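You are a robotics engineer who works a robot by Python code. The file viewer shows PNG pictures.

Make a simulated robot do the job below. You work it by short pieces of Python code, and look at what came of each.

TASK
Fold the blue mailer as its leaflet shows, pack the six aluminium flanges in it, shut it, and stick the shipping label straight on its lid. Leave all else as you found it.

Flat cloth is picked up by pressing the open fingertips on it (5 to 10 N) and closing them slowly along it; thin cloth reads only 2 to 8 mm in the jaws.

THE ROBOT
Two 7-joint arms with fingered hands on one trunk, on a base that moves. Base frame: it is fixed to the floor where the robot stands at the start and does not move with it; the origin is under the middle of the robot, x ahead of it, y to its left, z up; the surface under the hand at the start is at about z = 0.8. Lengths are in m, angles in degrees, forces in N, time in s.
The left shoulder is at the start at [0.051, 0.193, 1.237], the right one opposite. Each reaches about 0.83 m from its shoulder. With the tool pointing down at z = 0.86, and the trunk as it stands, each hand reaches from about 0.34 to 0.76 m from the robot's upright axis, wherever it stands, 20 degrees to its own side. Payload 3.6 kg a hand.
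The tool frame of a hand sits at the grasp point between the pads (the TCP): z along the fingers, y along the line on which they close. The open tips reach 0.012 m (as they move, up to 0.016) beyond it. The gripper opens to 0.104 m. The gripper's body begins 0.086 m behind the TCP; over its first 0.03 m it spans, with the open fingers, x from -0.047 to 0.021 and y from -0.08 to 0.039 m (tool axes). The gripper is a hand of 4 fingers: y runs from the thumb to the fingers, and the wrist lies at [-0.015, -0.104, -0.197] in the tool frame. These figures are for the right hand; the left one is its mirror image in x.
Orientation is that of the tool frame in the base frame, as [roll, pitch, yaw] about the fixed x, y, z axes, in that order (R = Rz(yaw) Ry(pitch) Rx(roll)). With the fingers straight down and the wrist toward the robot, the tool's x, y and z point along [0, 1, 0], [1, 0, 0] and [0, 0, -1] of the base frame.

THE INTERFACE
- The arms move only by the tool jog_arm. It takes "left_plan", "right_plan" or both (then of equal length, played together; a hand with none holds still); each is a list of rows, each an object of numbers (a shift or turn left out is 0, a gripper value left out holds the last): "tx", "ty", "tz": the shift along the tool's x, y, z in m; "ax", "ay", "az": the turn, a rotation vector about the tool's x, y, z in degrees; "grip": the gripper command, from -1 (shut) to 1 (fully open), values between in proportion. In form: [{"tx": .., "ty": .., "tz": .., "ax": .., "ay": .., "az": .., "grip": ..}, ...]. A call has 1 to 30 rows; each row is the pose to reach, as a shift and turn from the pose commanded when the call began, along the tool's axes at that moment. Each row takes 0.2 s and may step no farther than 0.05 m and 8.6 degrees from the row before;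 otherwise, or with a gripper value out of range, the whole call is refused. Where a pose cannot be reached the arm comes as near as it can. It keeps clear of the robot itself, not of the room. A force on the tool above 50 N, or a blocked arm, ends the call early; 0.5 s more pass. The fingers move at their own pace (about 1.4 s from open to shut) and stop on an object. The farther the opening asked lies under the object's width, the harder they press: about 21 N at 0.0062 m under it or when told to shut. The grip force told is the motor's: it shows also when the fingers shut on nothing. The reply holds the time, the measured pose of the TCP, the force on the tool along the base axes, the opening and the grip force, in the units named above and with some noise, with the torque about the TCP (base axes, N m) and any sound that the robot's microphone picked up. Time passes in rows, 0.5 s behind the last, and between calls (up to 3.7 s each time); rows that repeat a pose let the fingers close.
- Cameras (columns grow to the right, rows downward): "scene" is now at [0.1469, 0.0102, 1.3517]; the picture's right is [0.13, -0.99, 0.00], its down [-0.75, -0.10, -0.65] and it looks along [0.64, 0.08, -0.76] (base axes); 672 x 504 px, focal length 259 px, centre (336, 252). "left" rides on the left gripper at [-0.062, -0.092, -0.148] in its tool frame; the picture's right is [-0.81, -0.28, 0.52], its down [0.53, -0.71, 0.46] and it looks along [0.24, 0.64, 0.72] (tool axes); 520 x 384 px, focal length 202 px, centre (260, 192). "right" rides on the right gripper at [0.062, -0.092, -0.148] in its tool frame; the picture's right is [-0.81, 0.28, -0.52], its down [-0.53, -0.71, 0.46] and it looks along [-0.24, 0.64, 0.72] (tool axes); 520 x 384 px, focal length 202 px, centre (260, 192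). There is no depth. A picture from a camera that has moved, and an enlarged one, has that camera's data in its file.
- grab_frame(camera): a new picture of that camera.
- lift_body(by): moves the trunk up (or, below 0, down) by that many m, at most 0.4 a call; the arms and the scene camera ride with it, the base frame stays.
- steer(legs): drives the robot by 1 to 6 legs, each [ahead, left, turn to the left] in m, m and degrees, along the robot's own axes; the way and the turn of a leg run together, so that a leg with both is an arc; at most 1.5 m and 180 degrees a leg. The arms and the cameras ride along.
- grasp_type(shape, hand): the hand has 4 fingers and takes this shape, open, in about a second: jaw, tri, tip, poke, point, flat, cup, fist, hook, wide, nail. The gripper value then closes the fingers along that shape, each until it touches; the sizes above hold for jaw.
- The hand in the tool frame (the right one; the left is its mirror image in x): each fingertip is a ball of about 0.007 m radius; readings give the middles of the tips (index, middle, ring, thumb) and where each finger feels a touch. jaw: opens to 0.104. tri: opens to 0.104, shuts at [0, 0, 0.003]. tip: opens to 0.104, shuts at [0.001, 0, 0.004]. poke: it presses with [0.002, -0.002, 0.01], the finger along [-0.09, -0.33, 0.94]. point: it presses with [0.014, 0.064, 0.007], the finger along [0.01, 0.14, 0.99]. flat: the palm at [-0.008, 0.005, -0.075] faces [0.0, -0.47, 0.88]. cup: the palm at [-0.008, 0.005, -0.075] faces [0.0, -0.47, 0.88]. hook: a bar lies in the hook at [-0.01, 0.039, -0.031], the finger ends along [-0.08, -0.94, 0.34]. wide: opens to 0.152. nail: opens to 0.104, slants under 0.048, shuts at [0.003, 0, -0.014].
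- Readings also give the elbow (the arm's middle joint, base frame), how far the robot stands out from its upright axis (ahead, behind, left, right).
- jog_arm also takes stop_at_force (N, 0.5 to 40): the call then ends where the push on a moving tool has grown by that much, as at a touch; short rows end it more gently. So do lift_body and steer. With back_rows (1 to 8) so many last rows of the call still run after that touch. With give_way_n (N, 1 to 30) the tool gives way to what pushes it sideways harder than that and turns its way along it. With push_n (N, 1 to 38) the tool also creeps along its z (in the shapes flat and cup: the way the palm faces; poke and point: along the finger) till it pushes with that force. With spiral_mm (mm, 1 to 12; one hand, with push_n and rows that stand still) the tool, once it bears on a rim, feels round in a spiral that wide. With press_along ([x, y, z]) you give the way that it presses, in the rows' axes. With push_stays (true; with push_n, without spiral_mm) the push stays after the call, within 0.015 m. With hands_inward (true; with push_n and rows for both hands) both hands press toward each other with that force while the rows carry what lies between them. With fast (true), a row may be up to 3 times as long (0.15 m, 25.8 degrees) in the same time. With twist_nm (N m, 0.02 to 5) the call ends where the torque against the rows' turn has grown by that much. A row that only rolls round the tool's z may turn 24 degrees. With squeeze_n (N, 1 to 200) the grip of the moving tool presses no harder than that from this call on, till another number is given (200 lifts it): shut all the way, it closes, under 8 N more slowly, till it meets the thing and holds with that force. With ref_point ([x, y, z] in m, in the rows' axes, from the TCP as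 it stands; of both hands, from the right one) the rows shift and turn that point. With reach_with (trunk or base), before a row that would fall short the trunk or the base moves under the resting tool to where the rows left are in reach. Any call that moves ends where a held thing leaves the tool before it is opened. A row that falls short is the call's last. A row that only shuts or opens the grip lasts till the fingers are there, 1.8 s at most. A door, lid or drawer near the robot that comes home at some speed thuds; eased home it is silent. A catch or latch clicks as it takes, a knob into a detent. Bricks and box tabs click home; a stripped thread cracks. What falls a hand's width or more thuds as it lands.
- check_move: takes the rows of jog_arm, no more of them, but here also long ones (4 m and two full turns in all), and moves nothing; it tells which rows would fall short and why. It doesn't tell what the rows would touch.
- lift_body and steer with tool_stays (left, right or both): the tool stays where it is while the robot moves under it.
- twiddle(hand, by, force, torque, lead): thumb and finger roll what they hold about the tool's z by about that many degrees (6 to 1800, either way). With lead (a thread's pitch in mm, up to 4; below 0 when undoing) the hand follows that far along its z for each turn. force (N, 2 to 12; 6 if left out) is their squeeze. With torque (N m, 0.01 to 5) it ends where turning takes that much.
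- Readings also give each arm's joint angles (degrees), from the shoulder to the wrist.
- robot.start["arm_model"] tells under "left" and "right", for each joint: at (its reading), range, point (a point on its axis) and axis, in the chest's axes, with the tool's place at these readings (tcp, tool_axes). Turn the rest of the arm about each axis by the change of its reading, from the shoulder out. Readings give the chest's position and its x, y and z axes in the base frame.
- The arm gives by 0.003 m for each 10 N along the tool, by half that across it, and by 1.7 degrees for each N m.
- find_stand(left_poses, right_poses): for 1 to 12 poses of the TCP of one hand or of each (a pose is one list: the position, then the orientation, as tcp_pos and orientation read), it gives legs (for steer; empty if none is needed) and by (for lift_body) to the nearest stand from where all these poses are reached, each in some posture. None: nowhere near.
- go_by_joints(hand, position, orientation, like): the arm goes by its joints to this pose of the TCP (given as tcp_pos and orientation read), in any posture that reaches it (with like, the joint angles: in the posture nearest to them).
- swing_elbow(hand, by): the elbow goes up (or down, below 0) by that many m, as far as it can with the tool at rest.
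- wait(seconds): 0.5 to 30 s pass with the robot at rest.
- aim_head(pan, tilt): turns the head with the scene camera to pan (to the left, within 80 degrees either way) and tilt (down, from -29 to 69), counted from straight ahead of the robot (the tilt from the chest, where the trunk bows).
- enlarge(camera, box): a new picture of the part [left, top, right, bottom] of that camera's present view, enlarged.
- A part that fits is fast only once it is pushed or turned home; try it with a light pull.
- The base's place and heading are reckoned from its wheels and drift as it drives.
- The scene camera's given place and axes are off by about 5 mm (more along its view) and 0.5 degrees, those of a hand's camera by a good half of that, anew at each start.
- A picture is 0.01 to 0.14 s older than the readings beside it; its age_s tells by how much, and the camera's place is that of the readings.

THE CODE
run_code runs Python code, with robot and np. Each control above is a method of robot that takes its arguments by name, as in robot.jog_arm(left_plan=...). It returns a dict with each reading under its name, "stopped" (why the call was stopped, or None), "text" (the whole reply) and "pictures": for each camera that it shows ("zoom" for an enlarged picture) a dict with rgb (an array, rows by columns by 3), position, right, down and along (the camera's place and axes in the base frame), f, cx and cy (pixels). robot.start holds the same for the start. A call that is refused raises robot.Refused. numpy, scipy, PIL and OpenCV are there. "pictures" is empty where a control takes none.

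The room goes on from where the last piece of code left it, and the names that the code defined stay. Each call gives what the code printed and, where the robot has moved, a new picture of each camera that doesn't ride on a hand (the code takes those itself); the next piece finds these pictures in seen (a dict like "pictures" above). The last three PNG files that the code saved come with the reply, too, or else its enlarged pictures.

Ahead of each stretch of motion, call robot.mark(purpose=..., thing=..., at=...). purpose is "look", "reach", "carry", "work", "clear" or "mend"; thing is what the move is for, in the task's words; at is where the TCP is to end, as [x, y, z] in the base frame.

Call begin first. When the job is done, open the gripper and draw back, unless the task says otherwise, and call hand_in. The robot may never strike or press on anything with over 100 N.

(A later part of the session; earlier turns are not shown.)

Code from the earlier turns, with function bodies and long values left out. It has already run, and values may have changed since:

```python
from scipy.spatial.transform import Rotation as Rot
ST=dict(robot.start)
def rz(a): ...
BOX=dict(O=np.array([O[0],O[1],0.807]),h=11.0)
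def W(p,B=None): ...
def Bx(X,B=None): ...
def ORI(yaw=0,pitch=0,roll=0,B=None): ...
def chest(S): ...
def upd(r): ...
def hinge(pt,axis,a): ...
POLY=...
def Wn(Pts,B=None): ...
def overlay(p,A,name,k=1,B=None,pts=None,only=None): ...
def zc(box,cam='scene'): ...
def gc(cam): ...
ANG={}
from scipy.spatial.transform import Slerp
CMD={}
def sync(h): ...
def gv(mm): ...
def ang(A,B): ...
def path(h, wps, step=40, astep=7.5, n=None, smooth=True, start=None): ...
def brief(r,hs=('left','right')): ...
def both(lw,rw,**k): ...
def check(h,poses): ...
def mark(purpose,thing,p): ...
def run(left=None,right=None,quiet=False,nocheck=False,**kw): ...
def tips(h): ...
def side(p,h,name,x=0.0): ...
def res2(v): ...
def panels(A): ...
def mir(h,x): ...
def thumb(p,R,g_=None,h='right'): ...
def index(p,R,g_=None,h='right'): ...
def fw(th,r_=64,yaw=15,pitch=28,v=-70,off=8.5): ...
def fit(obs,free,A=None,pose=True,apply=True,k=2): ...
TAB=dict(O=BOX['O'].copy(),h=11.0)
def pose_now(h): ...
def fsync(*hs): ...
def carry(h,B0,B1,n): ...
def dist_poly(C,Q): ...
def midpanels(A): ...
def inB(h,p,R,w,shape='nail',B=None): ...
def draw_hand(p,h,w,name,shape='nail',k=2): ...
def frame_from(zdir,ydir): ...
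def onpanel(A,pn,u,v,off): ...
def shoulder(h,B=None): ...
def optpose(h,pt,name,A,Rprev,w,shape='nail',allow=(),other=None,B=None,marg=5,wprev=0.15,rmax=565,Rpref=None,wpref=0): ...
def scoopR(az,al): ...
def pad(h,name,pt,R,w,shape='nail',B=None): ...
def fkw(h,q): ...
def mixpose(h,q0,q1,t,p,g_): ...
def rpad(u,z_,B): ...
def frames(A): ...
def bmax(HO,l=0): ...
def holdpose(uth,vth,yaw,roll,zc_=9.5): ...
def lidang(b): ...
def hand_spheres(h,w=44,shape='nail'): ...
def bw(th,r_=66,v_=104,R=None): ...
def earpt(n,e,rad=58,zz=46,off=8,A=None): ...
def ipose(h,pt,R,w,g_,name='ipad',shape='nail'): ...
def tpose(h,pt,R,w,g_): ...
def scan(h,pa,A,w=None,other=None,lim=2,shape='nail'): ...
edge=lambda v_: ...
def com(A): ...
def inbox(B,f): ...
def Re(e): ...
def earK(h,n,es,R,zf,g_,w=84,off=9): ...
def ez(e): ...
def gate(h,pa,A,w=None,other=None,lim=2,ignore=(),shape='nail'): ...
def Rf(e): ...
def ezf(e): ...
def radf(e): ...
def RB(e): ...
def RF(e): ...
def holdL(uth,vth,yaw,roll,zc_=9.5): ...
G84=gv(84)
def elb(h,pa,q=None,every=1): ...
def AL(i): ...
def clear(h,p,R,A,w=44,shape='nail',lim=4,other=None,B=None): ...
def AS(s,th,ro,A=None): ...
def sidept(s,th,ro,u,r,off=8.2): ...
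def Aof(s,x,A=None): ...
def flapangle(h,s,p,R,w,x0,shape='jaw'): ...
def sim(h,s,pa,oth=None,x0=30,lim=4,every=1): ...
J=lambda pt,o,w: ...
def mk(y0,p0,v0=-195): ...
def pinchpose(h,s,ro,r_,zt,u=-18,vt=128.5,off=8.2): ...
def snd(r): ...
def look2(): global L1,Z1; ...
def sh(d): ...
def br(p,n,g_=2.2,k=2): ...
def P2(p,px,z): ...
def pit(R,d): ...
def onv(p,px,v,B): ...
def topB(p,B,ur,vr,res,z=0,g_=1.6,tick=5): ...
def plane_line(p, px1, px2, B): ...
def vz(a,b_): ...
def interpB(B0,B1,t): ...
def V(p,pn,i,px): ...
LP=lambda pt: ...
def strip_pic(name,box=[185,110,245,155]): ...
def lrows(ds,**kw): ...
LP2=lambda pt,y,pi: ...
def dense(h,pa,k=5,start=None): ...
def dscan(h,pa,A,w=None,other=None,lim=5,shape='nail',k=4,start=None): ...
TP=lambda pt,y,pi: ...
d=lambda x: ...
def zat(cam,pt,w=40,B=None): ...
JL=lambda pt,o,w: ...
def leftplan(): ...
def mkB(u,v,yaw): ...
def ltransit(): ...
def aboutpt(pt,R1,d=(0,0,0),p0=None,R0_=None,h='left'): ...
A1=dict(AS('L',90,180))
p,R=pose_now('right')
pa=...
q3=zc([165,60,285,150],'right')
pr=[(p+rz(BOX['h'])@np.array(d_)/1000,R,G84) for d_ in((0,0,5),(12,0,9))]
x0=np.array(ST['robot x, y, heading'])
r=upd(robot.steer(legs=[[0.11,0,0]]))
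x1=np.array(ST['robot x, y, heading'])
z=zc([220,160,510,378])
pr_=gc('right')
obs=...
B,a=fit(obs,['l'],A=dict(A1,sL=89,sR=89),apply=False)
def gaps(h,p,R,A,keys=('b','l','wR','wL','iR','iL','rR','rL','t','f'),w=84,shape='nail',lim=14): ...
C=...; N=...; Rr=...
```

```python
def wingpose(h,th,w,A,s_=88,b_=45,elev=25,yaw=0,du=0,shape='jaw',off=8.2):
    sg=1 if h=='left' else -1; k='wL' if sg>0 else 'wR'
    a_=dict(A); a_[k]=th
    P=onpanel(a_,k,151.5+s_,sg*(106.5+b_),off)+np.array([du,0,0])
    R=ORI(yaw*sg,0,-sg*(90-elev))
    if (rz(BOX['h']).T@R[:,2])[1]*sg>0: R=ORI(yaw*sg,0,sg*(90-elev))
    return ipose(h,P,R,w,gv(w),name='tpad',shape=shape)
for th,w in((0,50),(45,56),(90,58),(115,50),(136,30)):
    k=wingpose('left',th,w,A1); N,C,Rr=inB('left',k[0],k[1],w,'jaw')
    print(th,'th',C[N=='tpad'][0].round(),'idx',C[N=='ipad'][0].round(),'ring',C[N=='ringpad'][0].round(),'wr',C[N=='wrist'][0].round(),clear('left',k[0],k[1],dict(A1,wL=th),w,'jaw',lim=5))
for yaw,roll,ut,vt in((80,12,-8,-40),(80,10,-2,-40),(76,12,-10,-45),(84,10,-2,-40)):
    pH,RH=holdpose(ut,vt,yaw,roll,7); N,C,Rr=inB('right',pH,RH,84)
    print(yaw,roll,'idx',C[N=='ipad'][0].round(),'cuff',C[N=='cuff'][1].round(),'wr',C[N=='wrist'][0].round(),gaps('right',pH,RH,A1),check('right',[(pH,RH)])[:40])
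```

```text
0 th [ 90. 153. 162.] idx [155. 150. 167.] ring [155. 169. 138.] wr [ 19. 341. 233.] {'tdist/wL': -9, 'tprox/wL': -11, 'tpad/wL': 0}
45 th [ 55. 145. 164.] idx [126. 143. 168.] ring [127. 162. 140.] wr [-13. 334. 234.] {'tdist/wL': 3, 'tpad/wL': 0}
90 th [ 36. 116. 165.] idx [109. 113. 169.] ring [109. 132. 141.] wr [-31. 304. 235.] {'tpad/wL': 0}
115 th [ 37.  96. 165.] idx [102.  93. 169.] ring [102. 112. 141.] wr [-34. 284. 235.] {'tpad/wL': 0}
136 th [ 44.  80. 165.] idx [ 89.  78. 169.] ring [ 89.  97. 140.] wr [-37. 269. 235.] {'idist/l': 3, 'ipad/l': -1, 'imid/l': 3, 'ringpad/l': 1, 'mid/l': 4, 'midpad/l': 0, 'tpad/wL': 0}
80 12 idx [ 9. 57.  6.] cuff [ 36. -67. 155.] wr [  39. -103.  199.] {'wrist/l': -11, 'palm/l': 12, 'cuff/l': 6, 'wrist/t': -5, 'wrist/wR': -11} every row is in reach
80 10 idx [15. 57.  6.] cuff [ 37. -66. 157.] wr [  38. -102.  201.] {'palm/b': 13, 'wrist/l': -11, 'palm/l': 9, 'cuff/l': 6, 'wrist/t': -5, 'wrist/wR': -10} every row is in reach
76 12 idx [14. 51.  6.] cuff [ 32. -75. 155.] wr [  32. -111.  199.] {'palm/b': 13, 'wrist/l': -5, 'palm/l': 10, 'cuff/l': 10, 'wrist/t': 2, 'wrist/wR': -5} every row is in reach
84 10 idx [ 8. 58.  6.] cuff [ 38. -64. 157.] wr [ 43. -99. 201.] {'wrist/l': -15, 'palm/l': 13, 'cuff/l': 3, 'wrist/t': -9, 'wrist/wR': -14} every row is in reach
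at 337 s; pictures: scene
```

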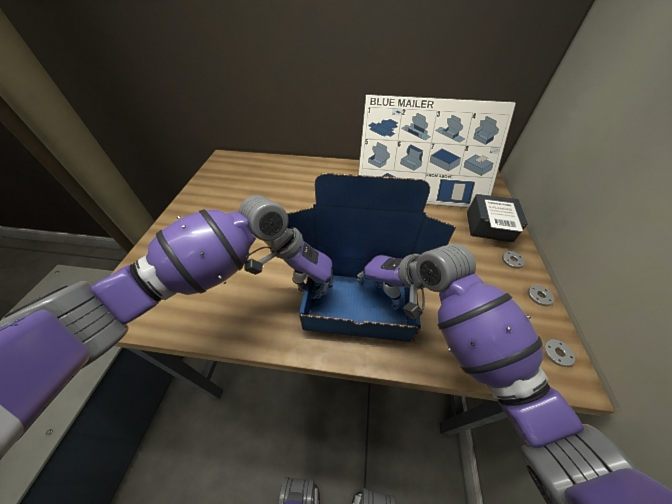

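```python
fsync('left','right'); pl0,Rl0=CMD['left']
kS=wingpose('left',5,50,A1,du=16); RW=kS[1]
def mixR(Ra,Rb,t): return Slerp([0,1],Rot.from_matrix(np.array([Ra,Rb])))(t).as_matrix()
TL=lambda pt,R,w:ipose('left',pt,R,w,gv(w),name='tpad',shape='jaw')
R90=ORI(-90,0,0)
p1=[(pl0,Rl0,gv(24)),(pl0+[0,0,.004],mixR(Rl0,R90,.3),gv(38))]
wl=[(W((2,116,68)),R90,gv(44)),(W((-4,124,112)),mixR(R90,RW,.08),gv(46)),TL((0,205,140),mixR(R90,RW,.42),50),TL((50,216,160),mixR(R90,RW,.78),50),TL((100,200,164),RW,50),kS]
pl_a=p1+path('left',wl,step=30,astep=8,start=p1[-1])
pH,RH=holdpose(-6,-42,80,11,7)
pr_a=[(CMD['right'][0],CMD['right'][1],G84)]*4+path('right',[(pH+[0,0,.012],RH,G84),(pH+[0,0,.003],RH,G84)],n=7)
dscan('left',pl_a[1:],A1,None,None,8,'jaw',start=pl_a[0]); dscan('right',pr_a,A1,84,None,5)
print(len(pl_a),check('left',pl_a),check('right',pr_a)); elb('left',pl_a,every=4); elb('right',pr_a[-1:])
for i in range(len(pl_a)):
    b_=pr_a[min(i,len(pr_a)-1)]; a_=pl_a[i]
    c={k:v for k,v in clear('left',a_[0],a_[1],A1,(a_[2]+1)*52,'jaw',0,other=inB('right',b_[0],b_[1],84)).items() if 'other' in k}
    if c: print(i,c)
```

```text
left 18 rows {'midpad/iL': (5, -0.75), 'ringpad/iL': (5, -0.75), 'ipad/iL': (6, -0.75), 'ring/wL': (-8, 7.0), 'mid/wL': (-3, 8.0), 'ringpad/wL': (1, 8.25), 'imid/wL': (2, 9.0), 'iprox/wL': (2, 8.75), 'midpad/wL': (2, 9.25), 'idist/wL': (2, 9.5), 'ipad/wL': (0, 10.25), 'tdist/wL': (8, 17.0), 'tprox/wL': (6, 17.0)}
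right 11 rows {'tpad/base': (3, -0.75), 'ipad/base': (2, -0.75), 'ring/b': (5, -0.75), 'tpad/table': (5, -0.75), 'ipad/table': (4, -0.75), 'wrist/l': (-10, 10.0), 'wrist/t': (-5, 10.0), 'wrist/wR': (-10, 10.0)}
19 every row is in reach every row is in reach
[-180.  355.  240.] [ 47. 176. 243.] 0.0 [ 60.  36. -52.  94.  70. -75. -45.]
[-197.  402.  274.] [ 42. 241. 301.] 0.0 [ 62.  47. -47. 101.  91. -70. -43.]
[-228.  437.  297.] [ 45. 339. 293.] 0.0 [ 59.  56. -43.  93. 112. -62. -36.]
[-238.  444.  299.] [ 45. 392. 268.] 0.0 [ 57.  58. -42.  85. 125. -52. -24.]
[-227.  428.  283.] [ 56. 384. 237.] 0.0 [ 57.  53. -43.  79. 127. -38.  -2.]
[-184. -239.  179.] [  76. -113.  204.] 0.0 [ 51.  11. -31.  79.  59. -84. -48.]
at 337 s; pictures: scene
```

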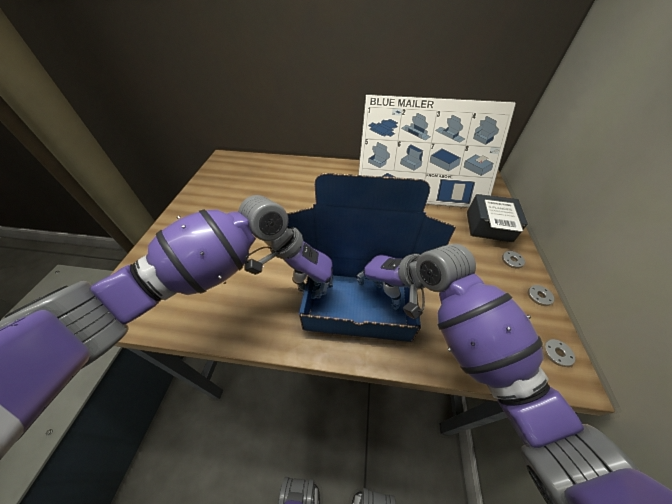

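```python
wl=[(W((2,116,68)),R90,gv(44)),(W((-6,128,112)),mixR(R90,RW,.06),gv(46)),TL((-20,228,135),mixR(R90,RW,.38),50),TL((36,228,158),mixR(R90,RW,.78),50),TL((100,203,164),RW,50),kS]
pl_a=p1+path('left',wl,step=30,astep=8,start=p1[-1])
res=dscan('left',pl_a[1:],A1,None,None,10,'jaw',start=pl_a[0])
assert min(v[0] for v in res.values())>=4
mark('reach','left wing of the lid',kS[0])
r=run(left=pl_a,right=pr_a); snd(r); print(ST['stands out'])
dn=(CMD['right'][1].T@np.array([0,0,-1.])).tolist()
mark('work','floor of the blue mailer',pH)
r=run(right=[(pH,RH,G84)]*5,push_n=26,push_stays=True,press_along=dn,nocheck=True); print(np.round(Bx(tips('right')),1)[[0,3]],np.round(Bx(tips('left')),1)[[0,3]])
z=zc([220,150,510,368]); overlay(z,A1,'/tmp/z.png',2,pts=tips('left')); pl_=gc('left'); overlay(pl_,A1,'/tmp/l.png',2); pr_=gc('right'); br(pr_,'/tmp/r.png',2.5,2)
```

```text
left 18 rows {'midpad/iL': (5, -0.75), 'ringpad/iL': (5, -0.75), 'ipad/iL': (6, -0.75), 'tprox/wL': (6, 17.0), 'tdist/wL': (8, 17.0)}
  > left joints allow a turn about the tool's z of: [60.0, -130.0]
  > right joints allow a turn about the tool's z of: [140.0, -60.0]
  > heard: click, click
  > stops so far: 2, the hardest at 62 N
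left B [135.1 157.7 163.2] F [-0.3 -0.4  0.5] w 0.0485 gf 0.1 err [0.4 0.9 0.1] 0.2 elb [-250.  409.  243.] {}
right B [ 4.3  7.  12.4] F [ 0.3 -0.3 -0.6] w 0.0817 gf 0.0 err [ 0.1  0.2 -0.6] 0.3 elb [-222. -230.  177.] {}
SOUND: ['heard: click, click']
[0.644, 0.26, 0.476, 0.314]
  > right joints allow a turn about the tool's z of: [140.0, -60.0]
  > stops so far: 2, the hardest at 62 N
right B [ 7.8  9.3 10.6] F [-3.7 -1.9 26.8] w 0.0826 gf 0.1 err [ 0.1 -0.4  7.8] 0.0 elb [-220. -230.  180.] {'mean force': [-0.93, -0.33, 24.5], 'touch': [[-0.0041, 0.0532, 0.0093], None, None, [-0.0032, -0.0571, 0.0099]]}
[[ 15.5  57.5   6.4]
 [ -4.6 -42.    8.5]] [[165.4 152.2 168.2]
 [ 99.7 155.5 162.9]]
at 345 s; pictures: scene, z.png, l.png, r.png
```

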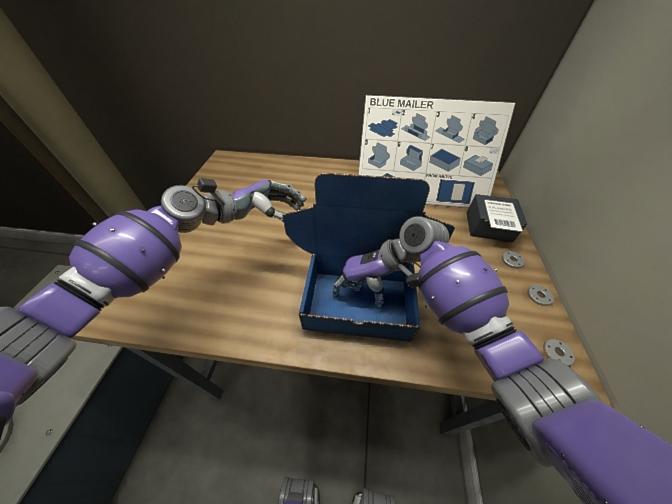

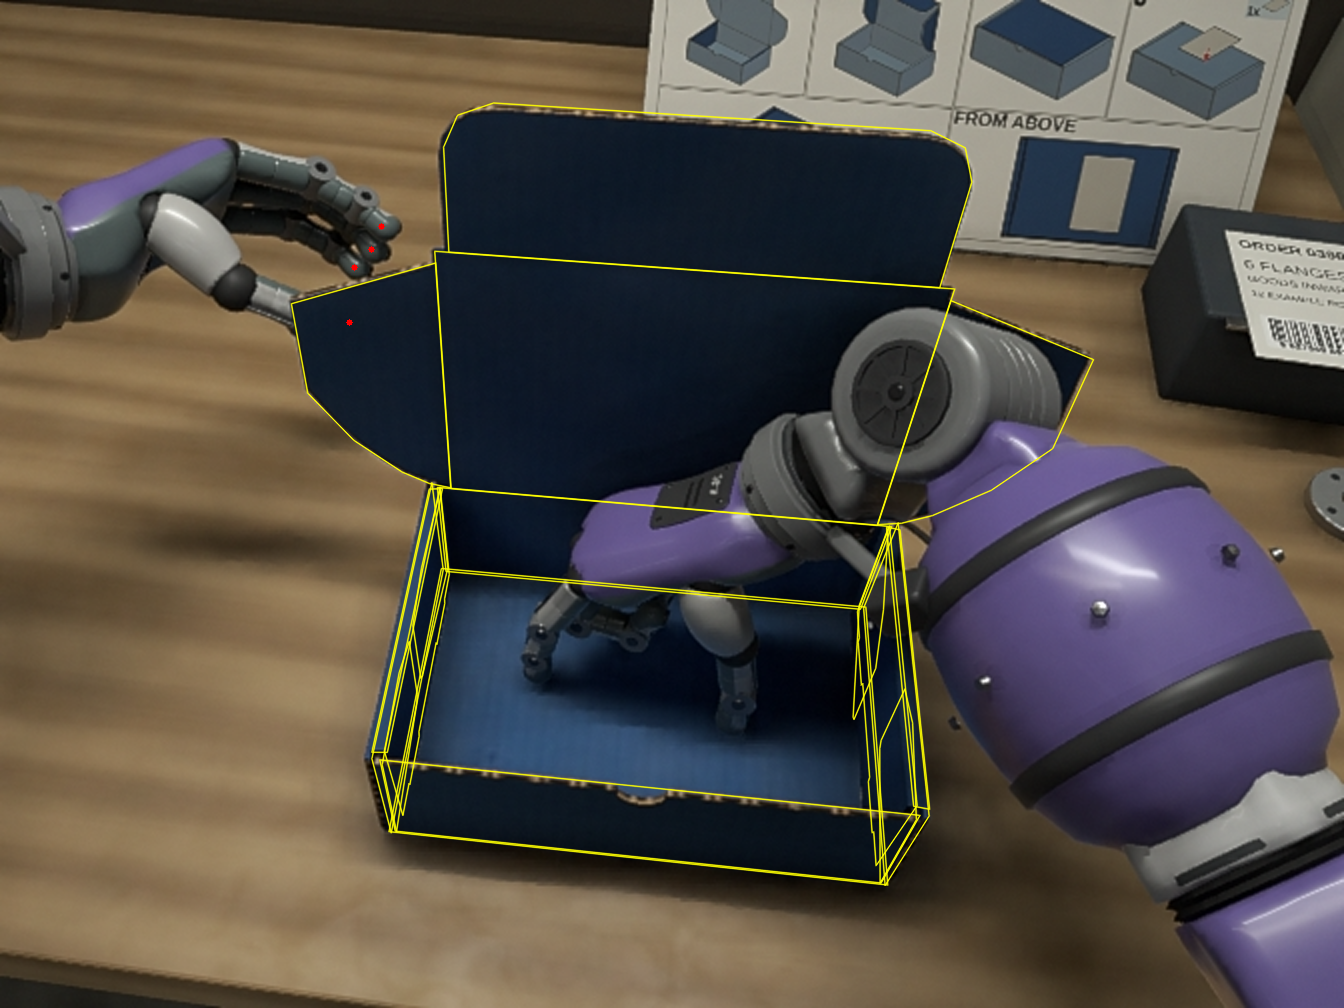

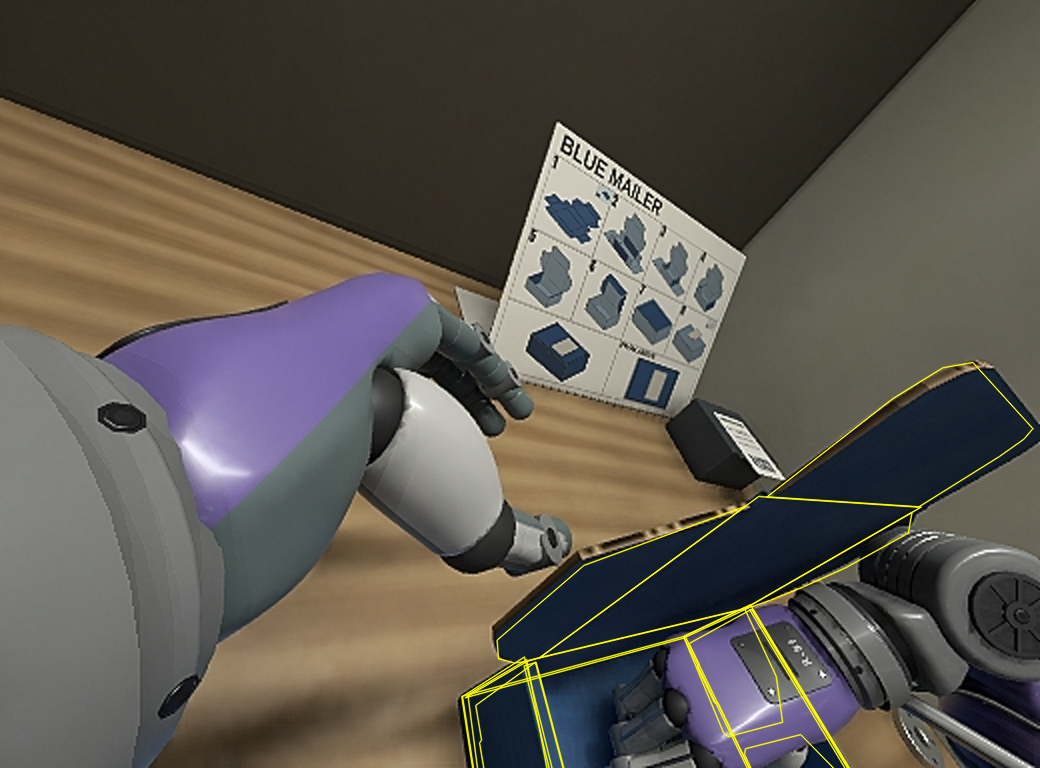

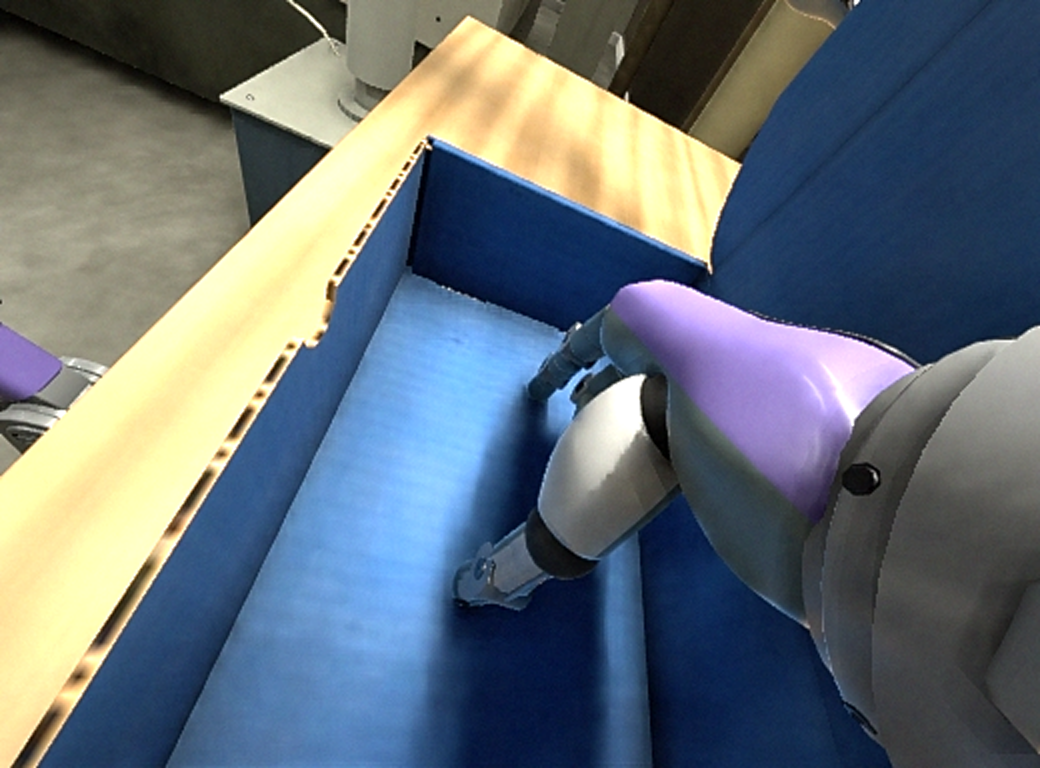

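```python
q=zc([195,115,285,180],'right'); br(q,'/tmp/q.png',3,2)
q2=zc([195,58,245,95],'right'); br(q2,'/tmp/q2.png',3,1)
q3=zc([292,255,342,335]); br(q3,'/tmp/q3.png',3,2)
```

```text
at 345 s; pictures: q.png, q2.png, q3.png
```

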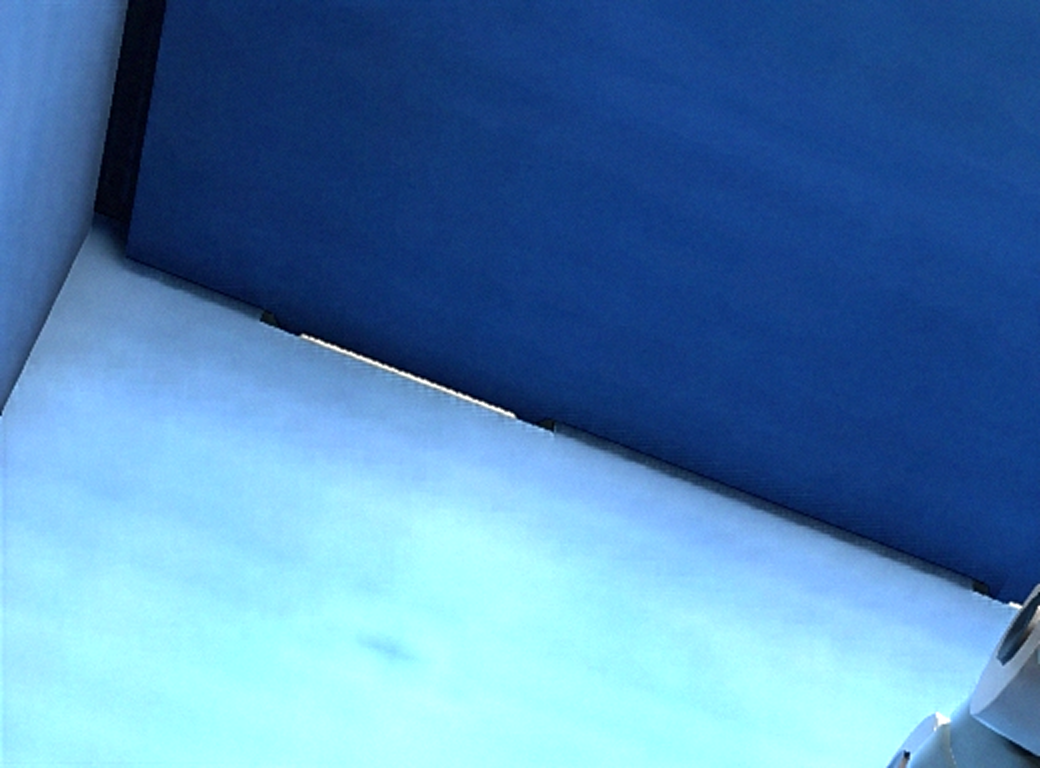

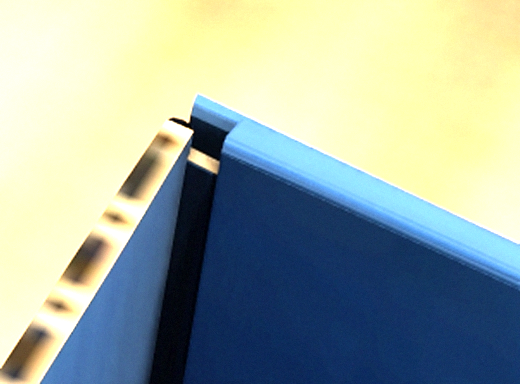

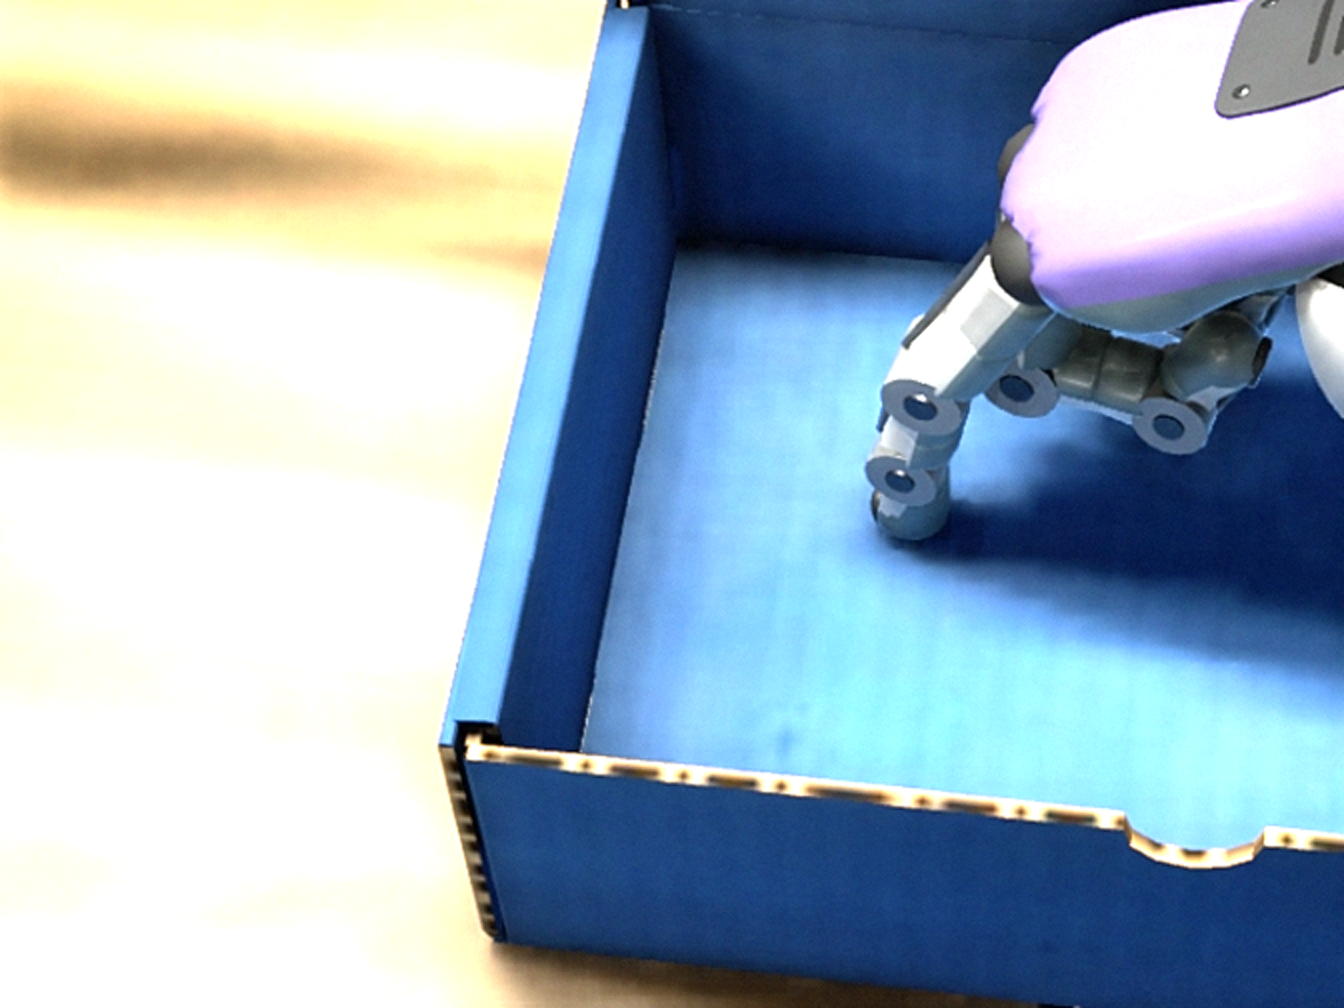

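```python
A1.update(l=-3.5)
sw=[(10,50,8),(22,52,1),(36,55,-3),(50,57,-5),(64,58,-5),(78,58,-5),(92,58,-3),(105,56,-1),(117,48,0),(127,39,0),(135,31,0),(135,31,0)]
pw=[wingpose('left',th,w,A1,du=du) for th,w,du in sw]
oth=inB('right',*pose_now('right'),84)
for (th,w,du),k in zip(sw,pw): 
    c={a_:b_ for a_,b_ in clear('left',k[0],k[1],dict(A1,wL=th),w,'jaw',lim=4,other=oth).items() if not a_.endswith('/wL')}
    if c: print(th,c)
mark('work','left wing of the lid',pw[-1][0])
r=run(left=pw); snd(r); brief(r,['right']); print(np.round(Bx(tips('left')),1))
z=zc([260,150,440,285]); overlay(z,dict(A1,wL=135),'/tmp/z.png',2,pts=tips('left'),only=['l','wL','t','b']); pl_=gc('left'); overlay(pl_,dict(A1,wL=135),'/tmp/l.png',2,only=['l','wL','t','b'])
```

```text
135 {'idist/l': 4, 'ipad/l': 0, 'imid/l': 4, 'ringpad/l': 1, 'midpad/l': 1}
135 {'idist/l': 4, 'ipad/l': 0, 'imid/l': 4, 'ringpad/l': 1, 'midpad/l': 1}
  > left joints allow a turn about the tool's z of: [0.0, -170.0]
  > stops so far: 2, the hardest at 62 N
left B [ 67.8  90.9 167.8] F [2.5 9.5 1.7] w 0.0261 gf 2.9 err [0.7 6.4 2.5] 0.5 elb [-278.  435.  253.] {'touch': [[-0.006, 0.0117, 0.0027], [0.0115, 0.0119, 0.0034], [0.0277, 0.0119, 0.0004], [0.0001, -0.0094, 0.0038]]}
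SOUND: []
  > left joints allow a turn about the tool's z of: [0.0, -170.0]
  > stops so far: 2, the hardest at 62 N
right B [ 6.9  7.8 10.1] F [-3.3 -4.7 23.5] w 0.0852 gf 0.0 err [-0.7 -1.9  7.3] 0.5 elb [-219. -232.  181.] {'touch': [[-0.0065, 0.0544, 0.0088], None, None, [-0.0052, -0.0558, 0.0086]]}
[[ 86.3  84.9 172.6]
 [ 85.9  92.4 156.9]
 [ 85.7 103.1 142.4]
 [ 54.9  91.5 166.4]]
at 348 s; pictures: scene, z.png, l.png
```

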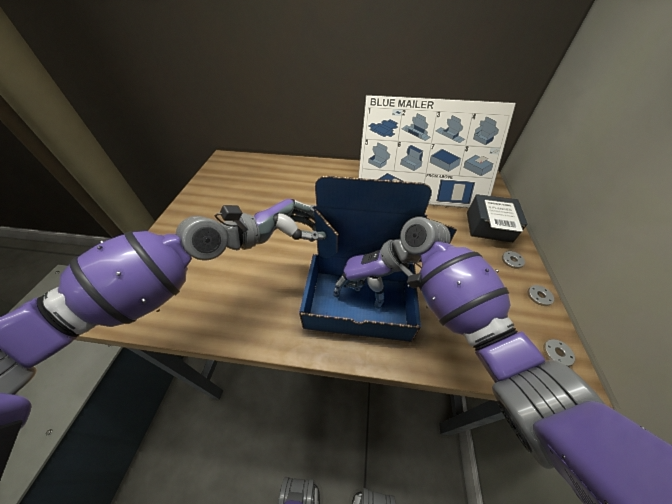

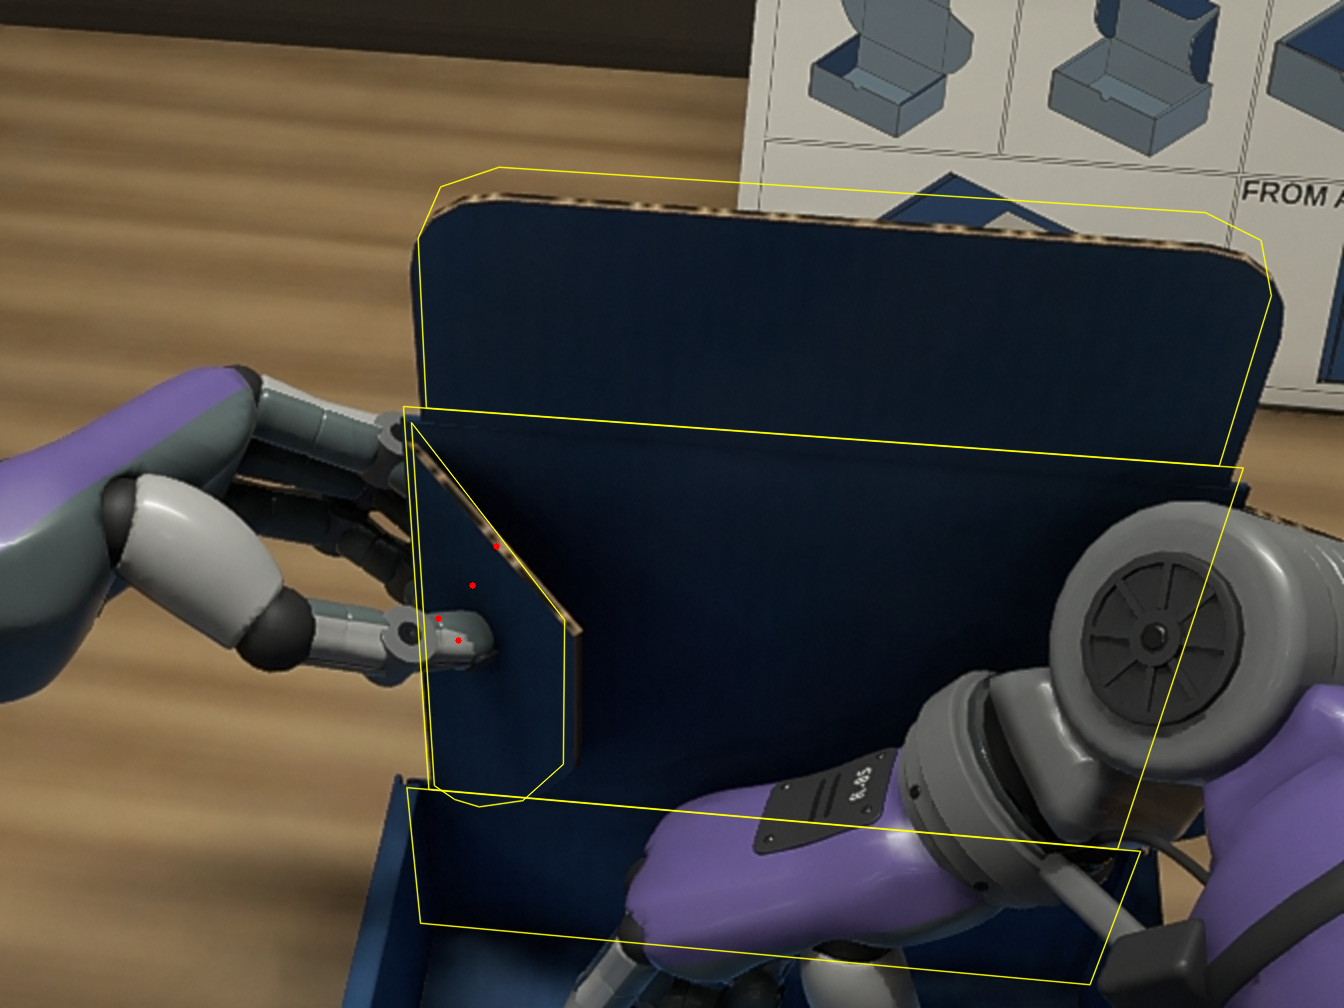

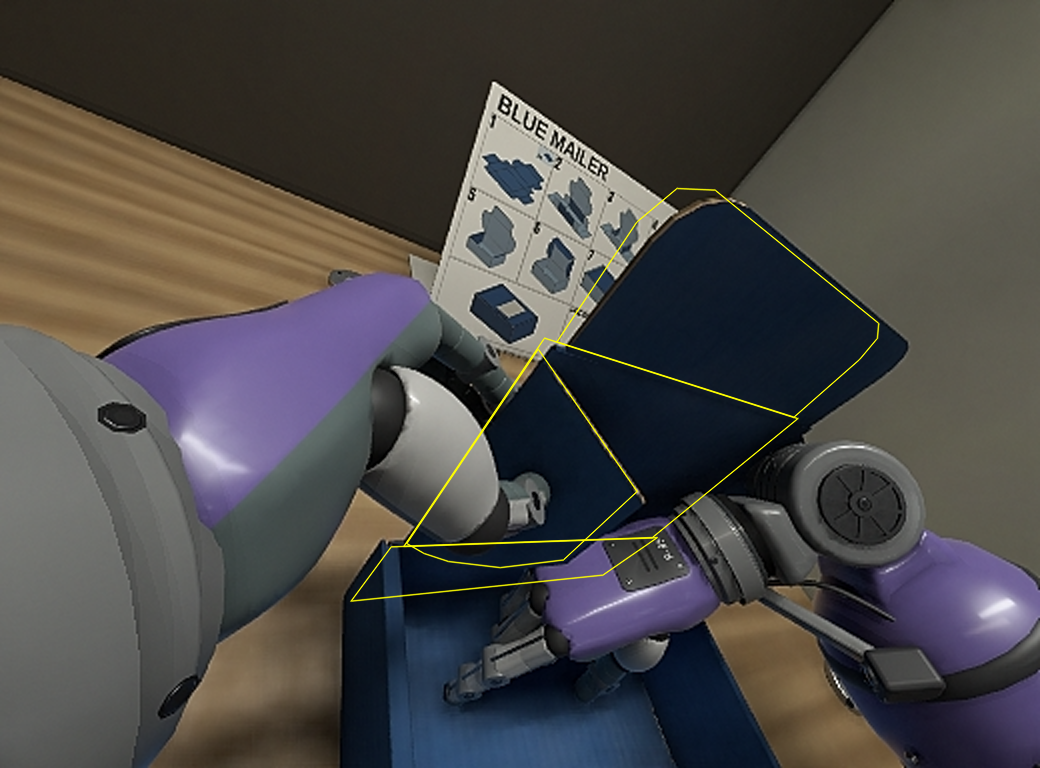

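```python
pw2=[wingpose('left',th,w,A1,du=du) for th,w,du in((125,42,0),(108,54,-1),(88,60,-2),(72,60,-2))]
pw2.append((pw2[-1][0]+rz(BOX['h'])@np.array([-4,22,0])/1000,pw2[-1][1],gv(60)))
mark('clear','left wing of the lid',pw2[-1][0])
r=run(left=pw2); snd(r); brief(r,['right'])
z=zc([260,150,440,285]); overlay(z,dict(A1,wL=90),'/tmp/z.png',2,pts=tips('left'),only=['l','wL','t','b','rL','f']); pl_=gc('left'); overlay(pl_,dict(A1,wL=90),'/tmp/l.png',2,only=['l','wL','t','b','rL'])
```

```text
> left joints allow a turn about the tool's z of: [100.0, -160.0]
  > stops so far: 2, the hardest at 62 N
left B [ 71.9 154.7 167.3] F [-0.3  1.1  0.3] w 0.0587 gf 0.1 err [-1.   0.1  1.9] 0.5 elb [-299.  447.  262.] {}
SOUND: []
  > left joints allow a turn about the tool's z of: [100.0, -160.0]
  > stops so far: 2, the hardest at 62 N
right B [ 8.2  7.4 10.5] F [-1.6 -1.  24. ] w 0.0826 gf 0.1 err [ 0.6 -2.2  7.7] 0.8 elb [-223. -228.  182.] {'touch': [[-0.0051, 0.0541, 0.0094], None, None, [-0.0063, -0.0551, 0.0087]]}
at 349 s; pictures: scene, z.png, l.png
```

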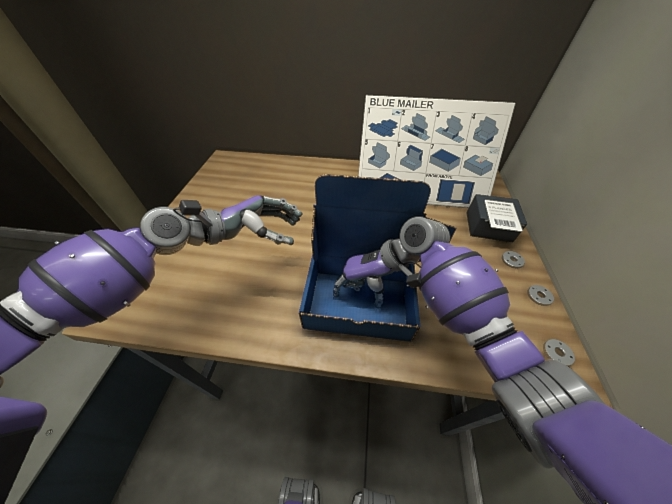

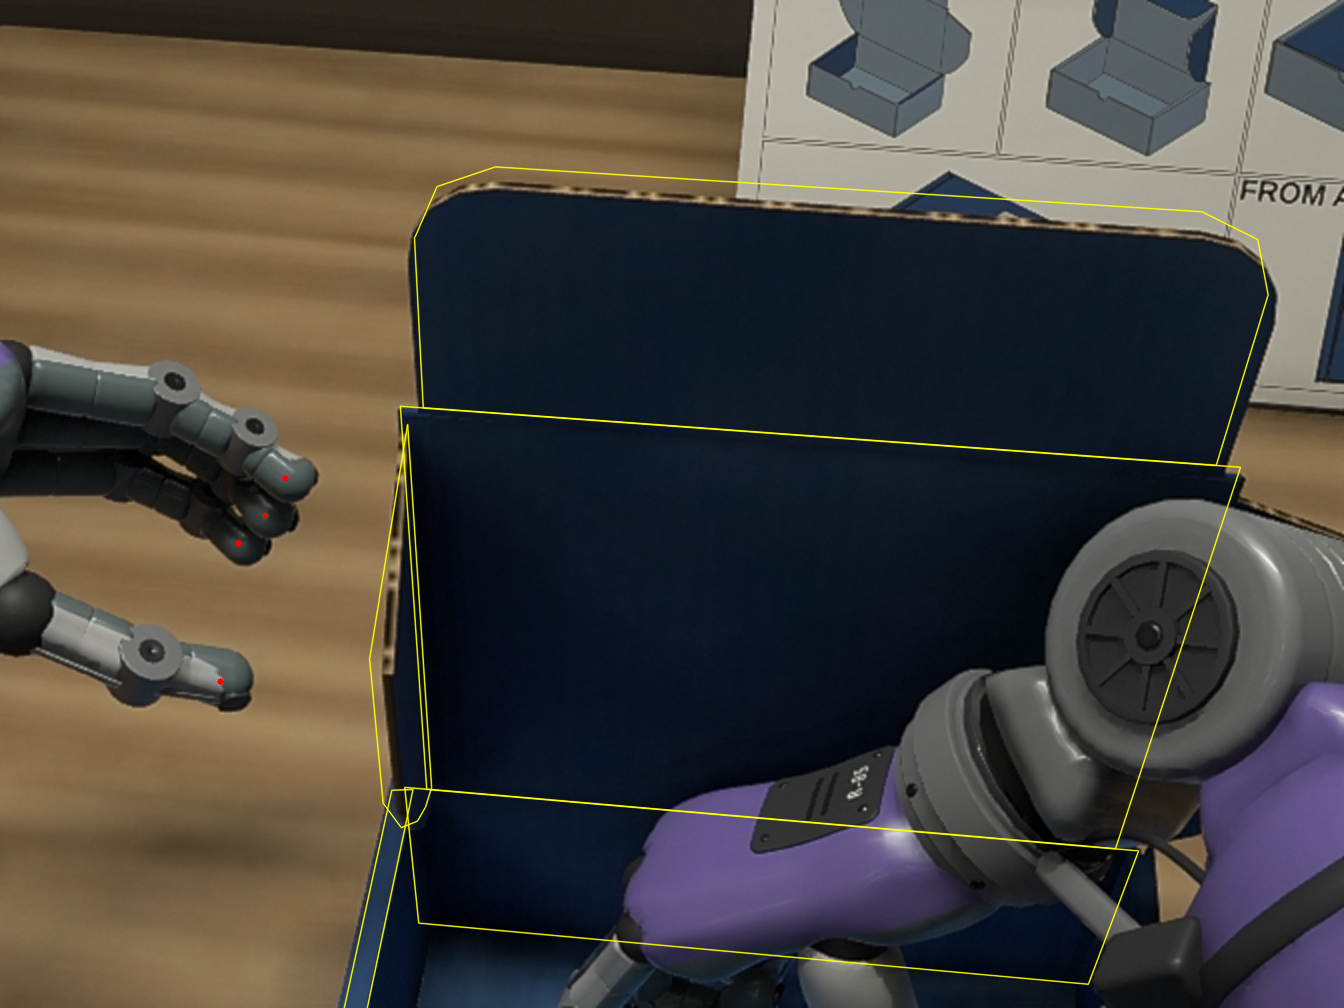

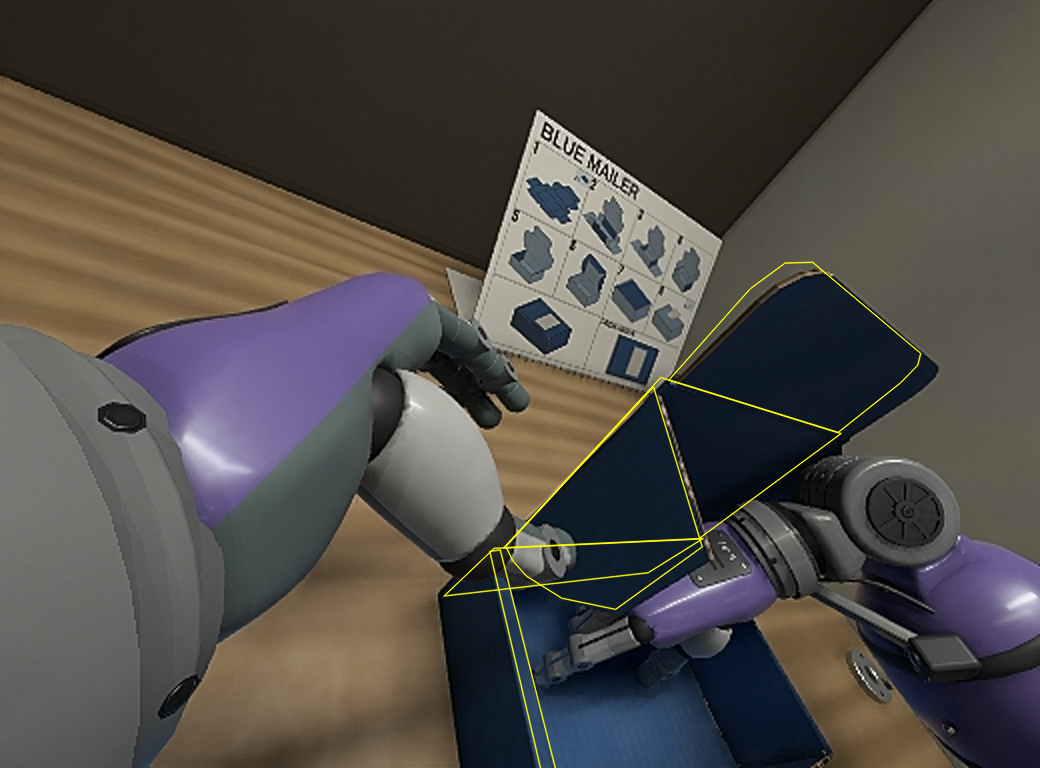

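```python
A1.update(wL=95,l=-2,t=0); ANG.update(A1)
for yaw,roll,ut,vt in((-50,4,-8,14),(-50,0,-10,14),(-42,0,-18,6),(-55,0,-6,16)):
    pH,RH=holdL(ut,vt,yaw,roll,7); N,C,Rr=inB('left',pH,RH,84)
    print(yaw,roll,'idx',C[N=='ipad'][0].round(),'wr',C[N=='wrist'][0].round(),check('left',[(pH,RH)])[:30])
    for l_,wr in((-2,128),(12,60)): print('    ',l_,gaps('left',pH,RH,dict(A1,l=l_,wR=wr),lim=12))
for th,w in((0,50),(45,56),(90,58),(128,37)):
    k=wingpose('right',th,w,A1,s_=74,elev=45); N,C,Rr=inB('right',k[0],k[1],w,'jaw')
    print(th,'th',C[N=='tpad'][0].round(),'idx',C[N=='ipad'][0].round(),'ring',C[N=='ringpad'][0].round(),'wr',C[N=='wrist'][0].round(),clear('right',k[0],k[1],dict(A1,wR=th),w,'jaw',lim=8))
```

```text
-50 4 idx [ 55. -61.   6.] wr [-41.  57. 208.] every row is in reach
     -2 {'imid/b': 11, 'idist/b': 11, 'ring/b': 5, 'ring/l': 7, 'palm/l': 9}
     12 {'imid/b': 11, 'idist/b': 11, 'ring/b': 5, 'ring/l': 5, 'palm/l': 3, 'wrist/wL': 6}
-50 0 idx [ 53. -62.   6.] wr [-33.  66. 207.] every row is in reach
     -2 {'ring/b': 5, 'ring/l': 6, 'palm/l': 6, 'wrist/wL': 5}
     12 {'ring/b': 5, 'ring/l': 2, 'palm/l': 1, 'wrist/wL': -5}
-42 0 idx [ 55. -60.   6.] wr [-48.  54. 207.] every row is in reach
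     -2 {'imid/b': 10, 'idist/b': 10, 'ring/b': 7, 'ring/l': 9, 'palm/l': 11}
     12 {'imid/b': 10, 'idist/b': 10, 'ring/b': 7, 'ring/l': 5, 'palm/l': 5, 'wrist/wL': 11}
-55 0 idx [ 51. -65.   6.] wr [-24.  70. 207.] every row is in reach
     -2 {'ring/b': 5, 'ring/l': 6, 'palm/l': 6, 'wrist/wL': -4}
     12 {'ring/b': 5, 'ring/l': 2, 'palm/l': 0, 'wrist/wL': -10}
0 th [  87. -153.  149.] idx [ 152. -149.  152.] ring [ 152. -176.  131.] wr [  16. -306.  279.] {'tdist/wR': -9, 'tprox/wR': -11, 'tpad/wR': 0}
45 th [  53. -145.  149.] idx [ 123. -141.  152.] ring [ 124. -169.  132.] wr [ -16. -298.  280.] {'tdist/wR': 1, 'tprox/wR': 2, 'tpad/wR': 0}
90 th [  34. -116.  150.] idx [ 106. -112.  153.] ring [ 107. -139.  133.] wr [ -34. -269.  280.] {'tdist/wR': 7, 'tpad/wR': 0}
128 th [ 38. -86. 150.] idx [ 90. -82. 153.] ring [  90. -110.  132.] wr [ -40. -239.  280.] {'idist/l': 7, 'ipad/l': 3, 'imid/l': 7, 'ringpad/l': 4, 'mid/l': 8, 'midpad/l': 3, 'tdist/wR': 8, 'tpad/wR': 0, 'ringpad/wR': 4}
at 349 s; pictures: scene
```

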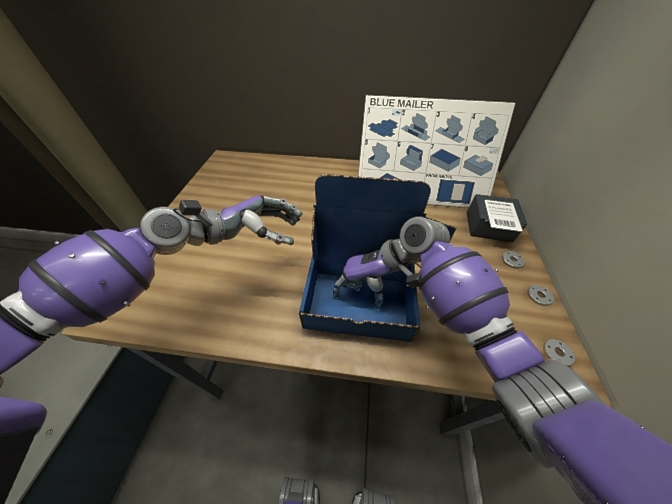

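```python
pr0,Rr0=pose_now('right'); CMD['right']=[pr0-np.array([0,0,.0072]),Rr0]; fsync('left'); pl0,Rl0=CMD['left']
pH,RH=holdL(-9,14,-50,2,7)
kS=wingpose('right',3,50,A1,s_=74,elev=45,du=16); RW=kS[1]
TR=lambda pt,R,w:ipose('right',pt,R,w,gv(w),name='tpad',shape='jaw')
Rm=ORI(55,0,-2)
wr1=[(pr0+[0,0,.012],Rr0,G84),(W((2,0,62)),ORI(76,0,4),G84),(W((-10,-45,114)),ORI(66,0,-2),G84),(W((-18,-170,130)),mixR(Rm,RW,.15),G84)]
wl1=[(W((22,178,165)),mixR(Rl0,RH,.25),gv(70)),(W((-45,135,140)),mixR(Rl0,RH,.7),gv(84)),(W((-28,40,116)),RH,gv(84))]
d1=both(wl1,wr1,step=32,astep=8)
dscan('left',d1['left'],A1,None,None,12,'jaw'); dscan('right',d1['right'],A1,84,None,6)
for i,(a_,b_) in enumerate(zip(d1['left'],d1['right'])):
    c={k:v for k,v in clear('left',a_[0],a_[1],A1,(a_[2]+1)*52,'jaw',0,other=inB('right',b_[0],b_[1],84)).items() if 'other' in k}
    if c: print(i,c)
print(check('left',d1['left']),check('right',d1['right']))
sL=d1['left'][-1][:2]+(1.,); sR=d1['right'][-1][:2]+(1.,)
pl2=path('left',[(W((8,-14,100)),RH,G84),(pH+[0,0,.06],RH,G84),(pH+[0,0,.003],RH,G84)],step=28,start=sL)
pr2=path('right',[TR((5,-228,135),mixR(Rm,RW,.5),64),TR((55,-226,150),mixR(Rm,RW,.88),50),TR((99,-200,152),RW,50),kS],step=30,astep=8,start=sR)
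dscan('left',pl2,A1,None,None,8,start=sL); dscan('right',pr2,A1,None,None,12,'jaw',start=sR)
print(check('left',d1['left']+pl2),check('right',d1['right']+pr2)); elb('right',d1['right']+pr2,every=3)
```

```text
left 11 rows {'imid/wL': (8, 6.5), 'idist/wL': (8, 6.5), 'midpad/wL': (7, 7.0), 'mid/wL': (1, 7.25), 'iprox/wL': (11, 6.75), 'ringpad/wL': (-1, 7.75), 'ring/wL': (-8, 7.75), 'palm/wL': (10, 8.75)}
right 11 rows {'tpad/base': (-1, -0.75), 'ipad/base': (-2, -0.75), 'wrist/l': (-13, -0.75), 'cuff/l': (4, -0.75), 'wrist/t': (-10, -0.25), 'wrist/wR': (-13, -0.75), 'tpad/table': (2, -0.75), 'ipad/table': (1, -0.75)}
every row is in reach every row is in reach
left 6 rows {'ring/l': (5, 3.25), 'ring/b': (5, 4.25), 'tpad/base': (3, 5.0), 'ipad/base': (2, 5.0), 'palm/l': (8, 5.0), 'tpad/table': (5, 5.0), 'ipad/table': (5, 5.0)}
right 10 rows {'ring/wR': (2, 0.25), 'ringpad/wR': (6, 0.25), 'mid/wR': (3, 0.75), 'midpad/wR': (7, 1.0), 'idist/wR': (3, 1.5), 'imid/wR': (3, 1.5), 'iprox/wR': (4, 1.25), 'ipad/wR': (6, 1.75), 'tdist/wR': (6, 9.0), 'tprox/wR': (4, 9.0)}
left hand would fall short: row 14, 15, 16 (row 14: the arm would meet the other arm; short by 0.023 m and 0.0 degrees; another posture of the arm reaches the last pose; with reach_with the robot looks for a place from which the rows are in reach) every row is in reach
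[-180. -246.  183.] [  73. -111.  219.] 0.0 [ 52.  12. -33.  82.  59. -84. -45.]
[-203. -278.  176.] [  20. -131.  289.] 0.0 [ 48.  18. -29. 105.  52. -87. -31.]
[-229. -320.  178.] [ -15. -183.  317.] 0.0 [ 43.  25. -22. 117.  53. -88. -22.]
[-262. -366.  190.] [ -28. -257.  321.] 0.0 [ 37.  34. -12. 119.  60. -85. -17.]
[-262. -389.  208.] [   2. -334.  313.] 0.0 [ 38.  39.  -5. 107.  69. -79. -12.]
[-248. -390.  215.] [  28. -371.  301.] 0.0 [ 41.  39.  -5.  96.  74. -72.   1.]
[-214. -368.  217.] [  68. -369.  284.] 0.0 [ 49.  34.  -8.  84.  72. -66.  14.]
at 349 s; pictures: scene
```

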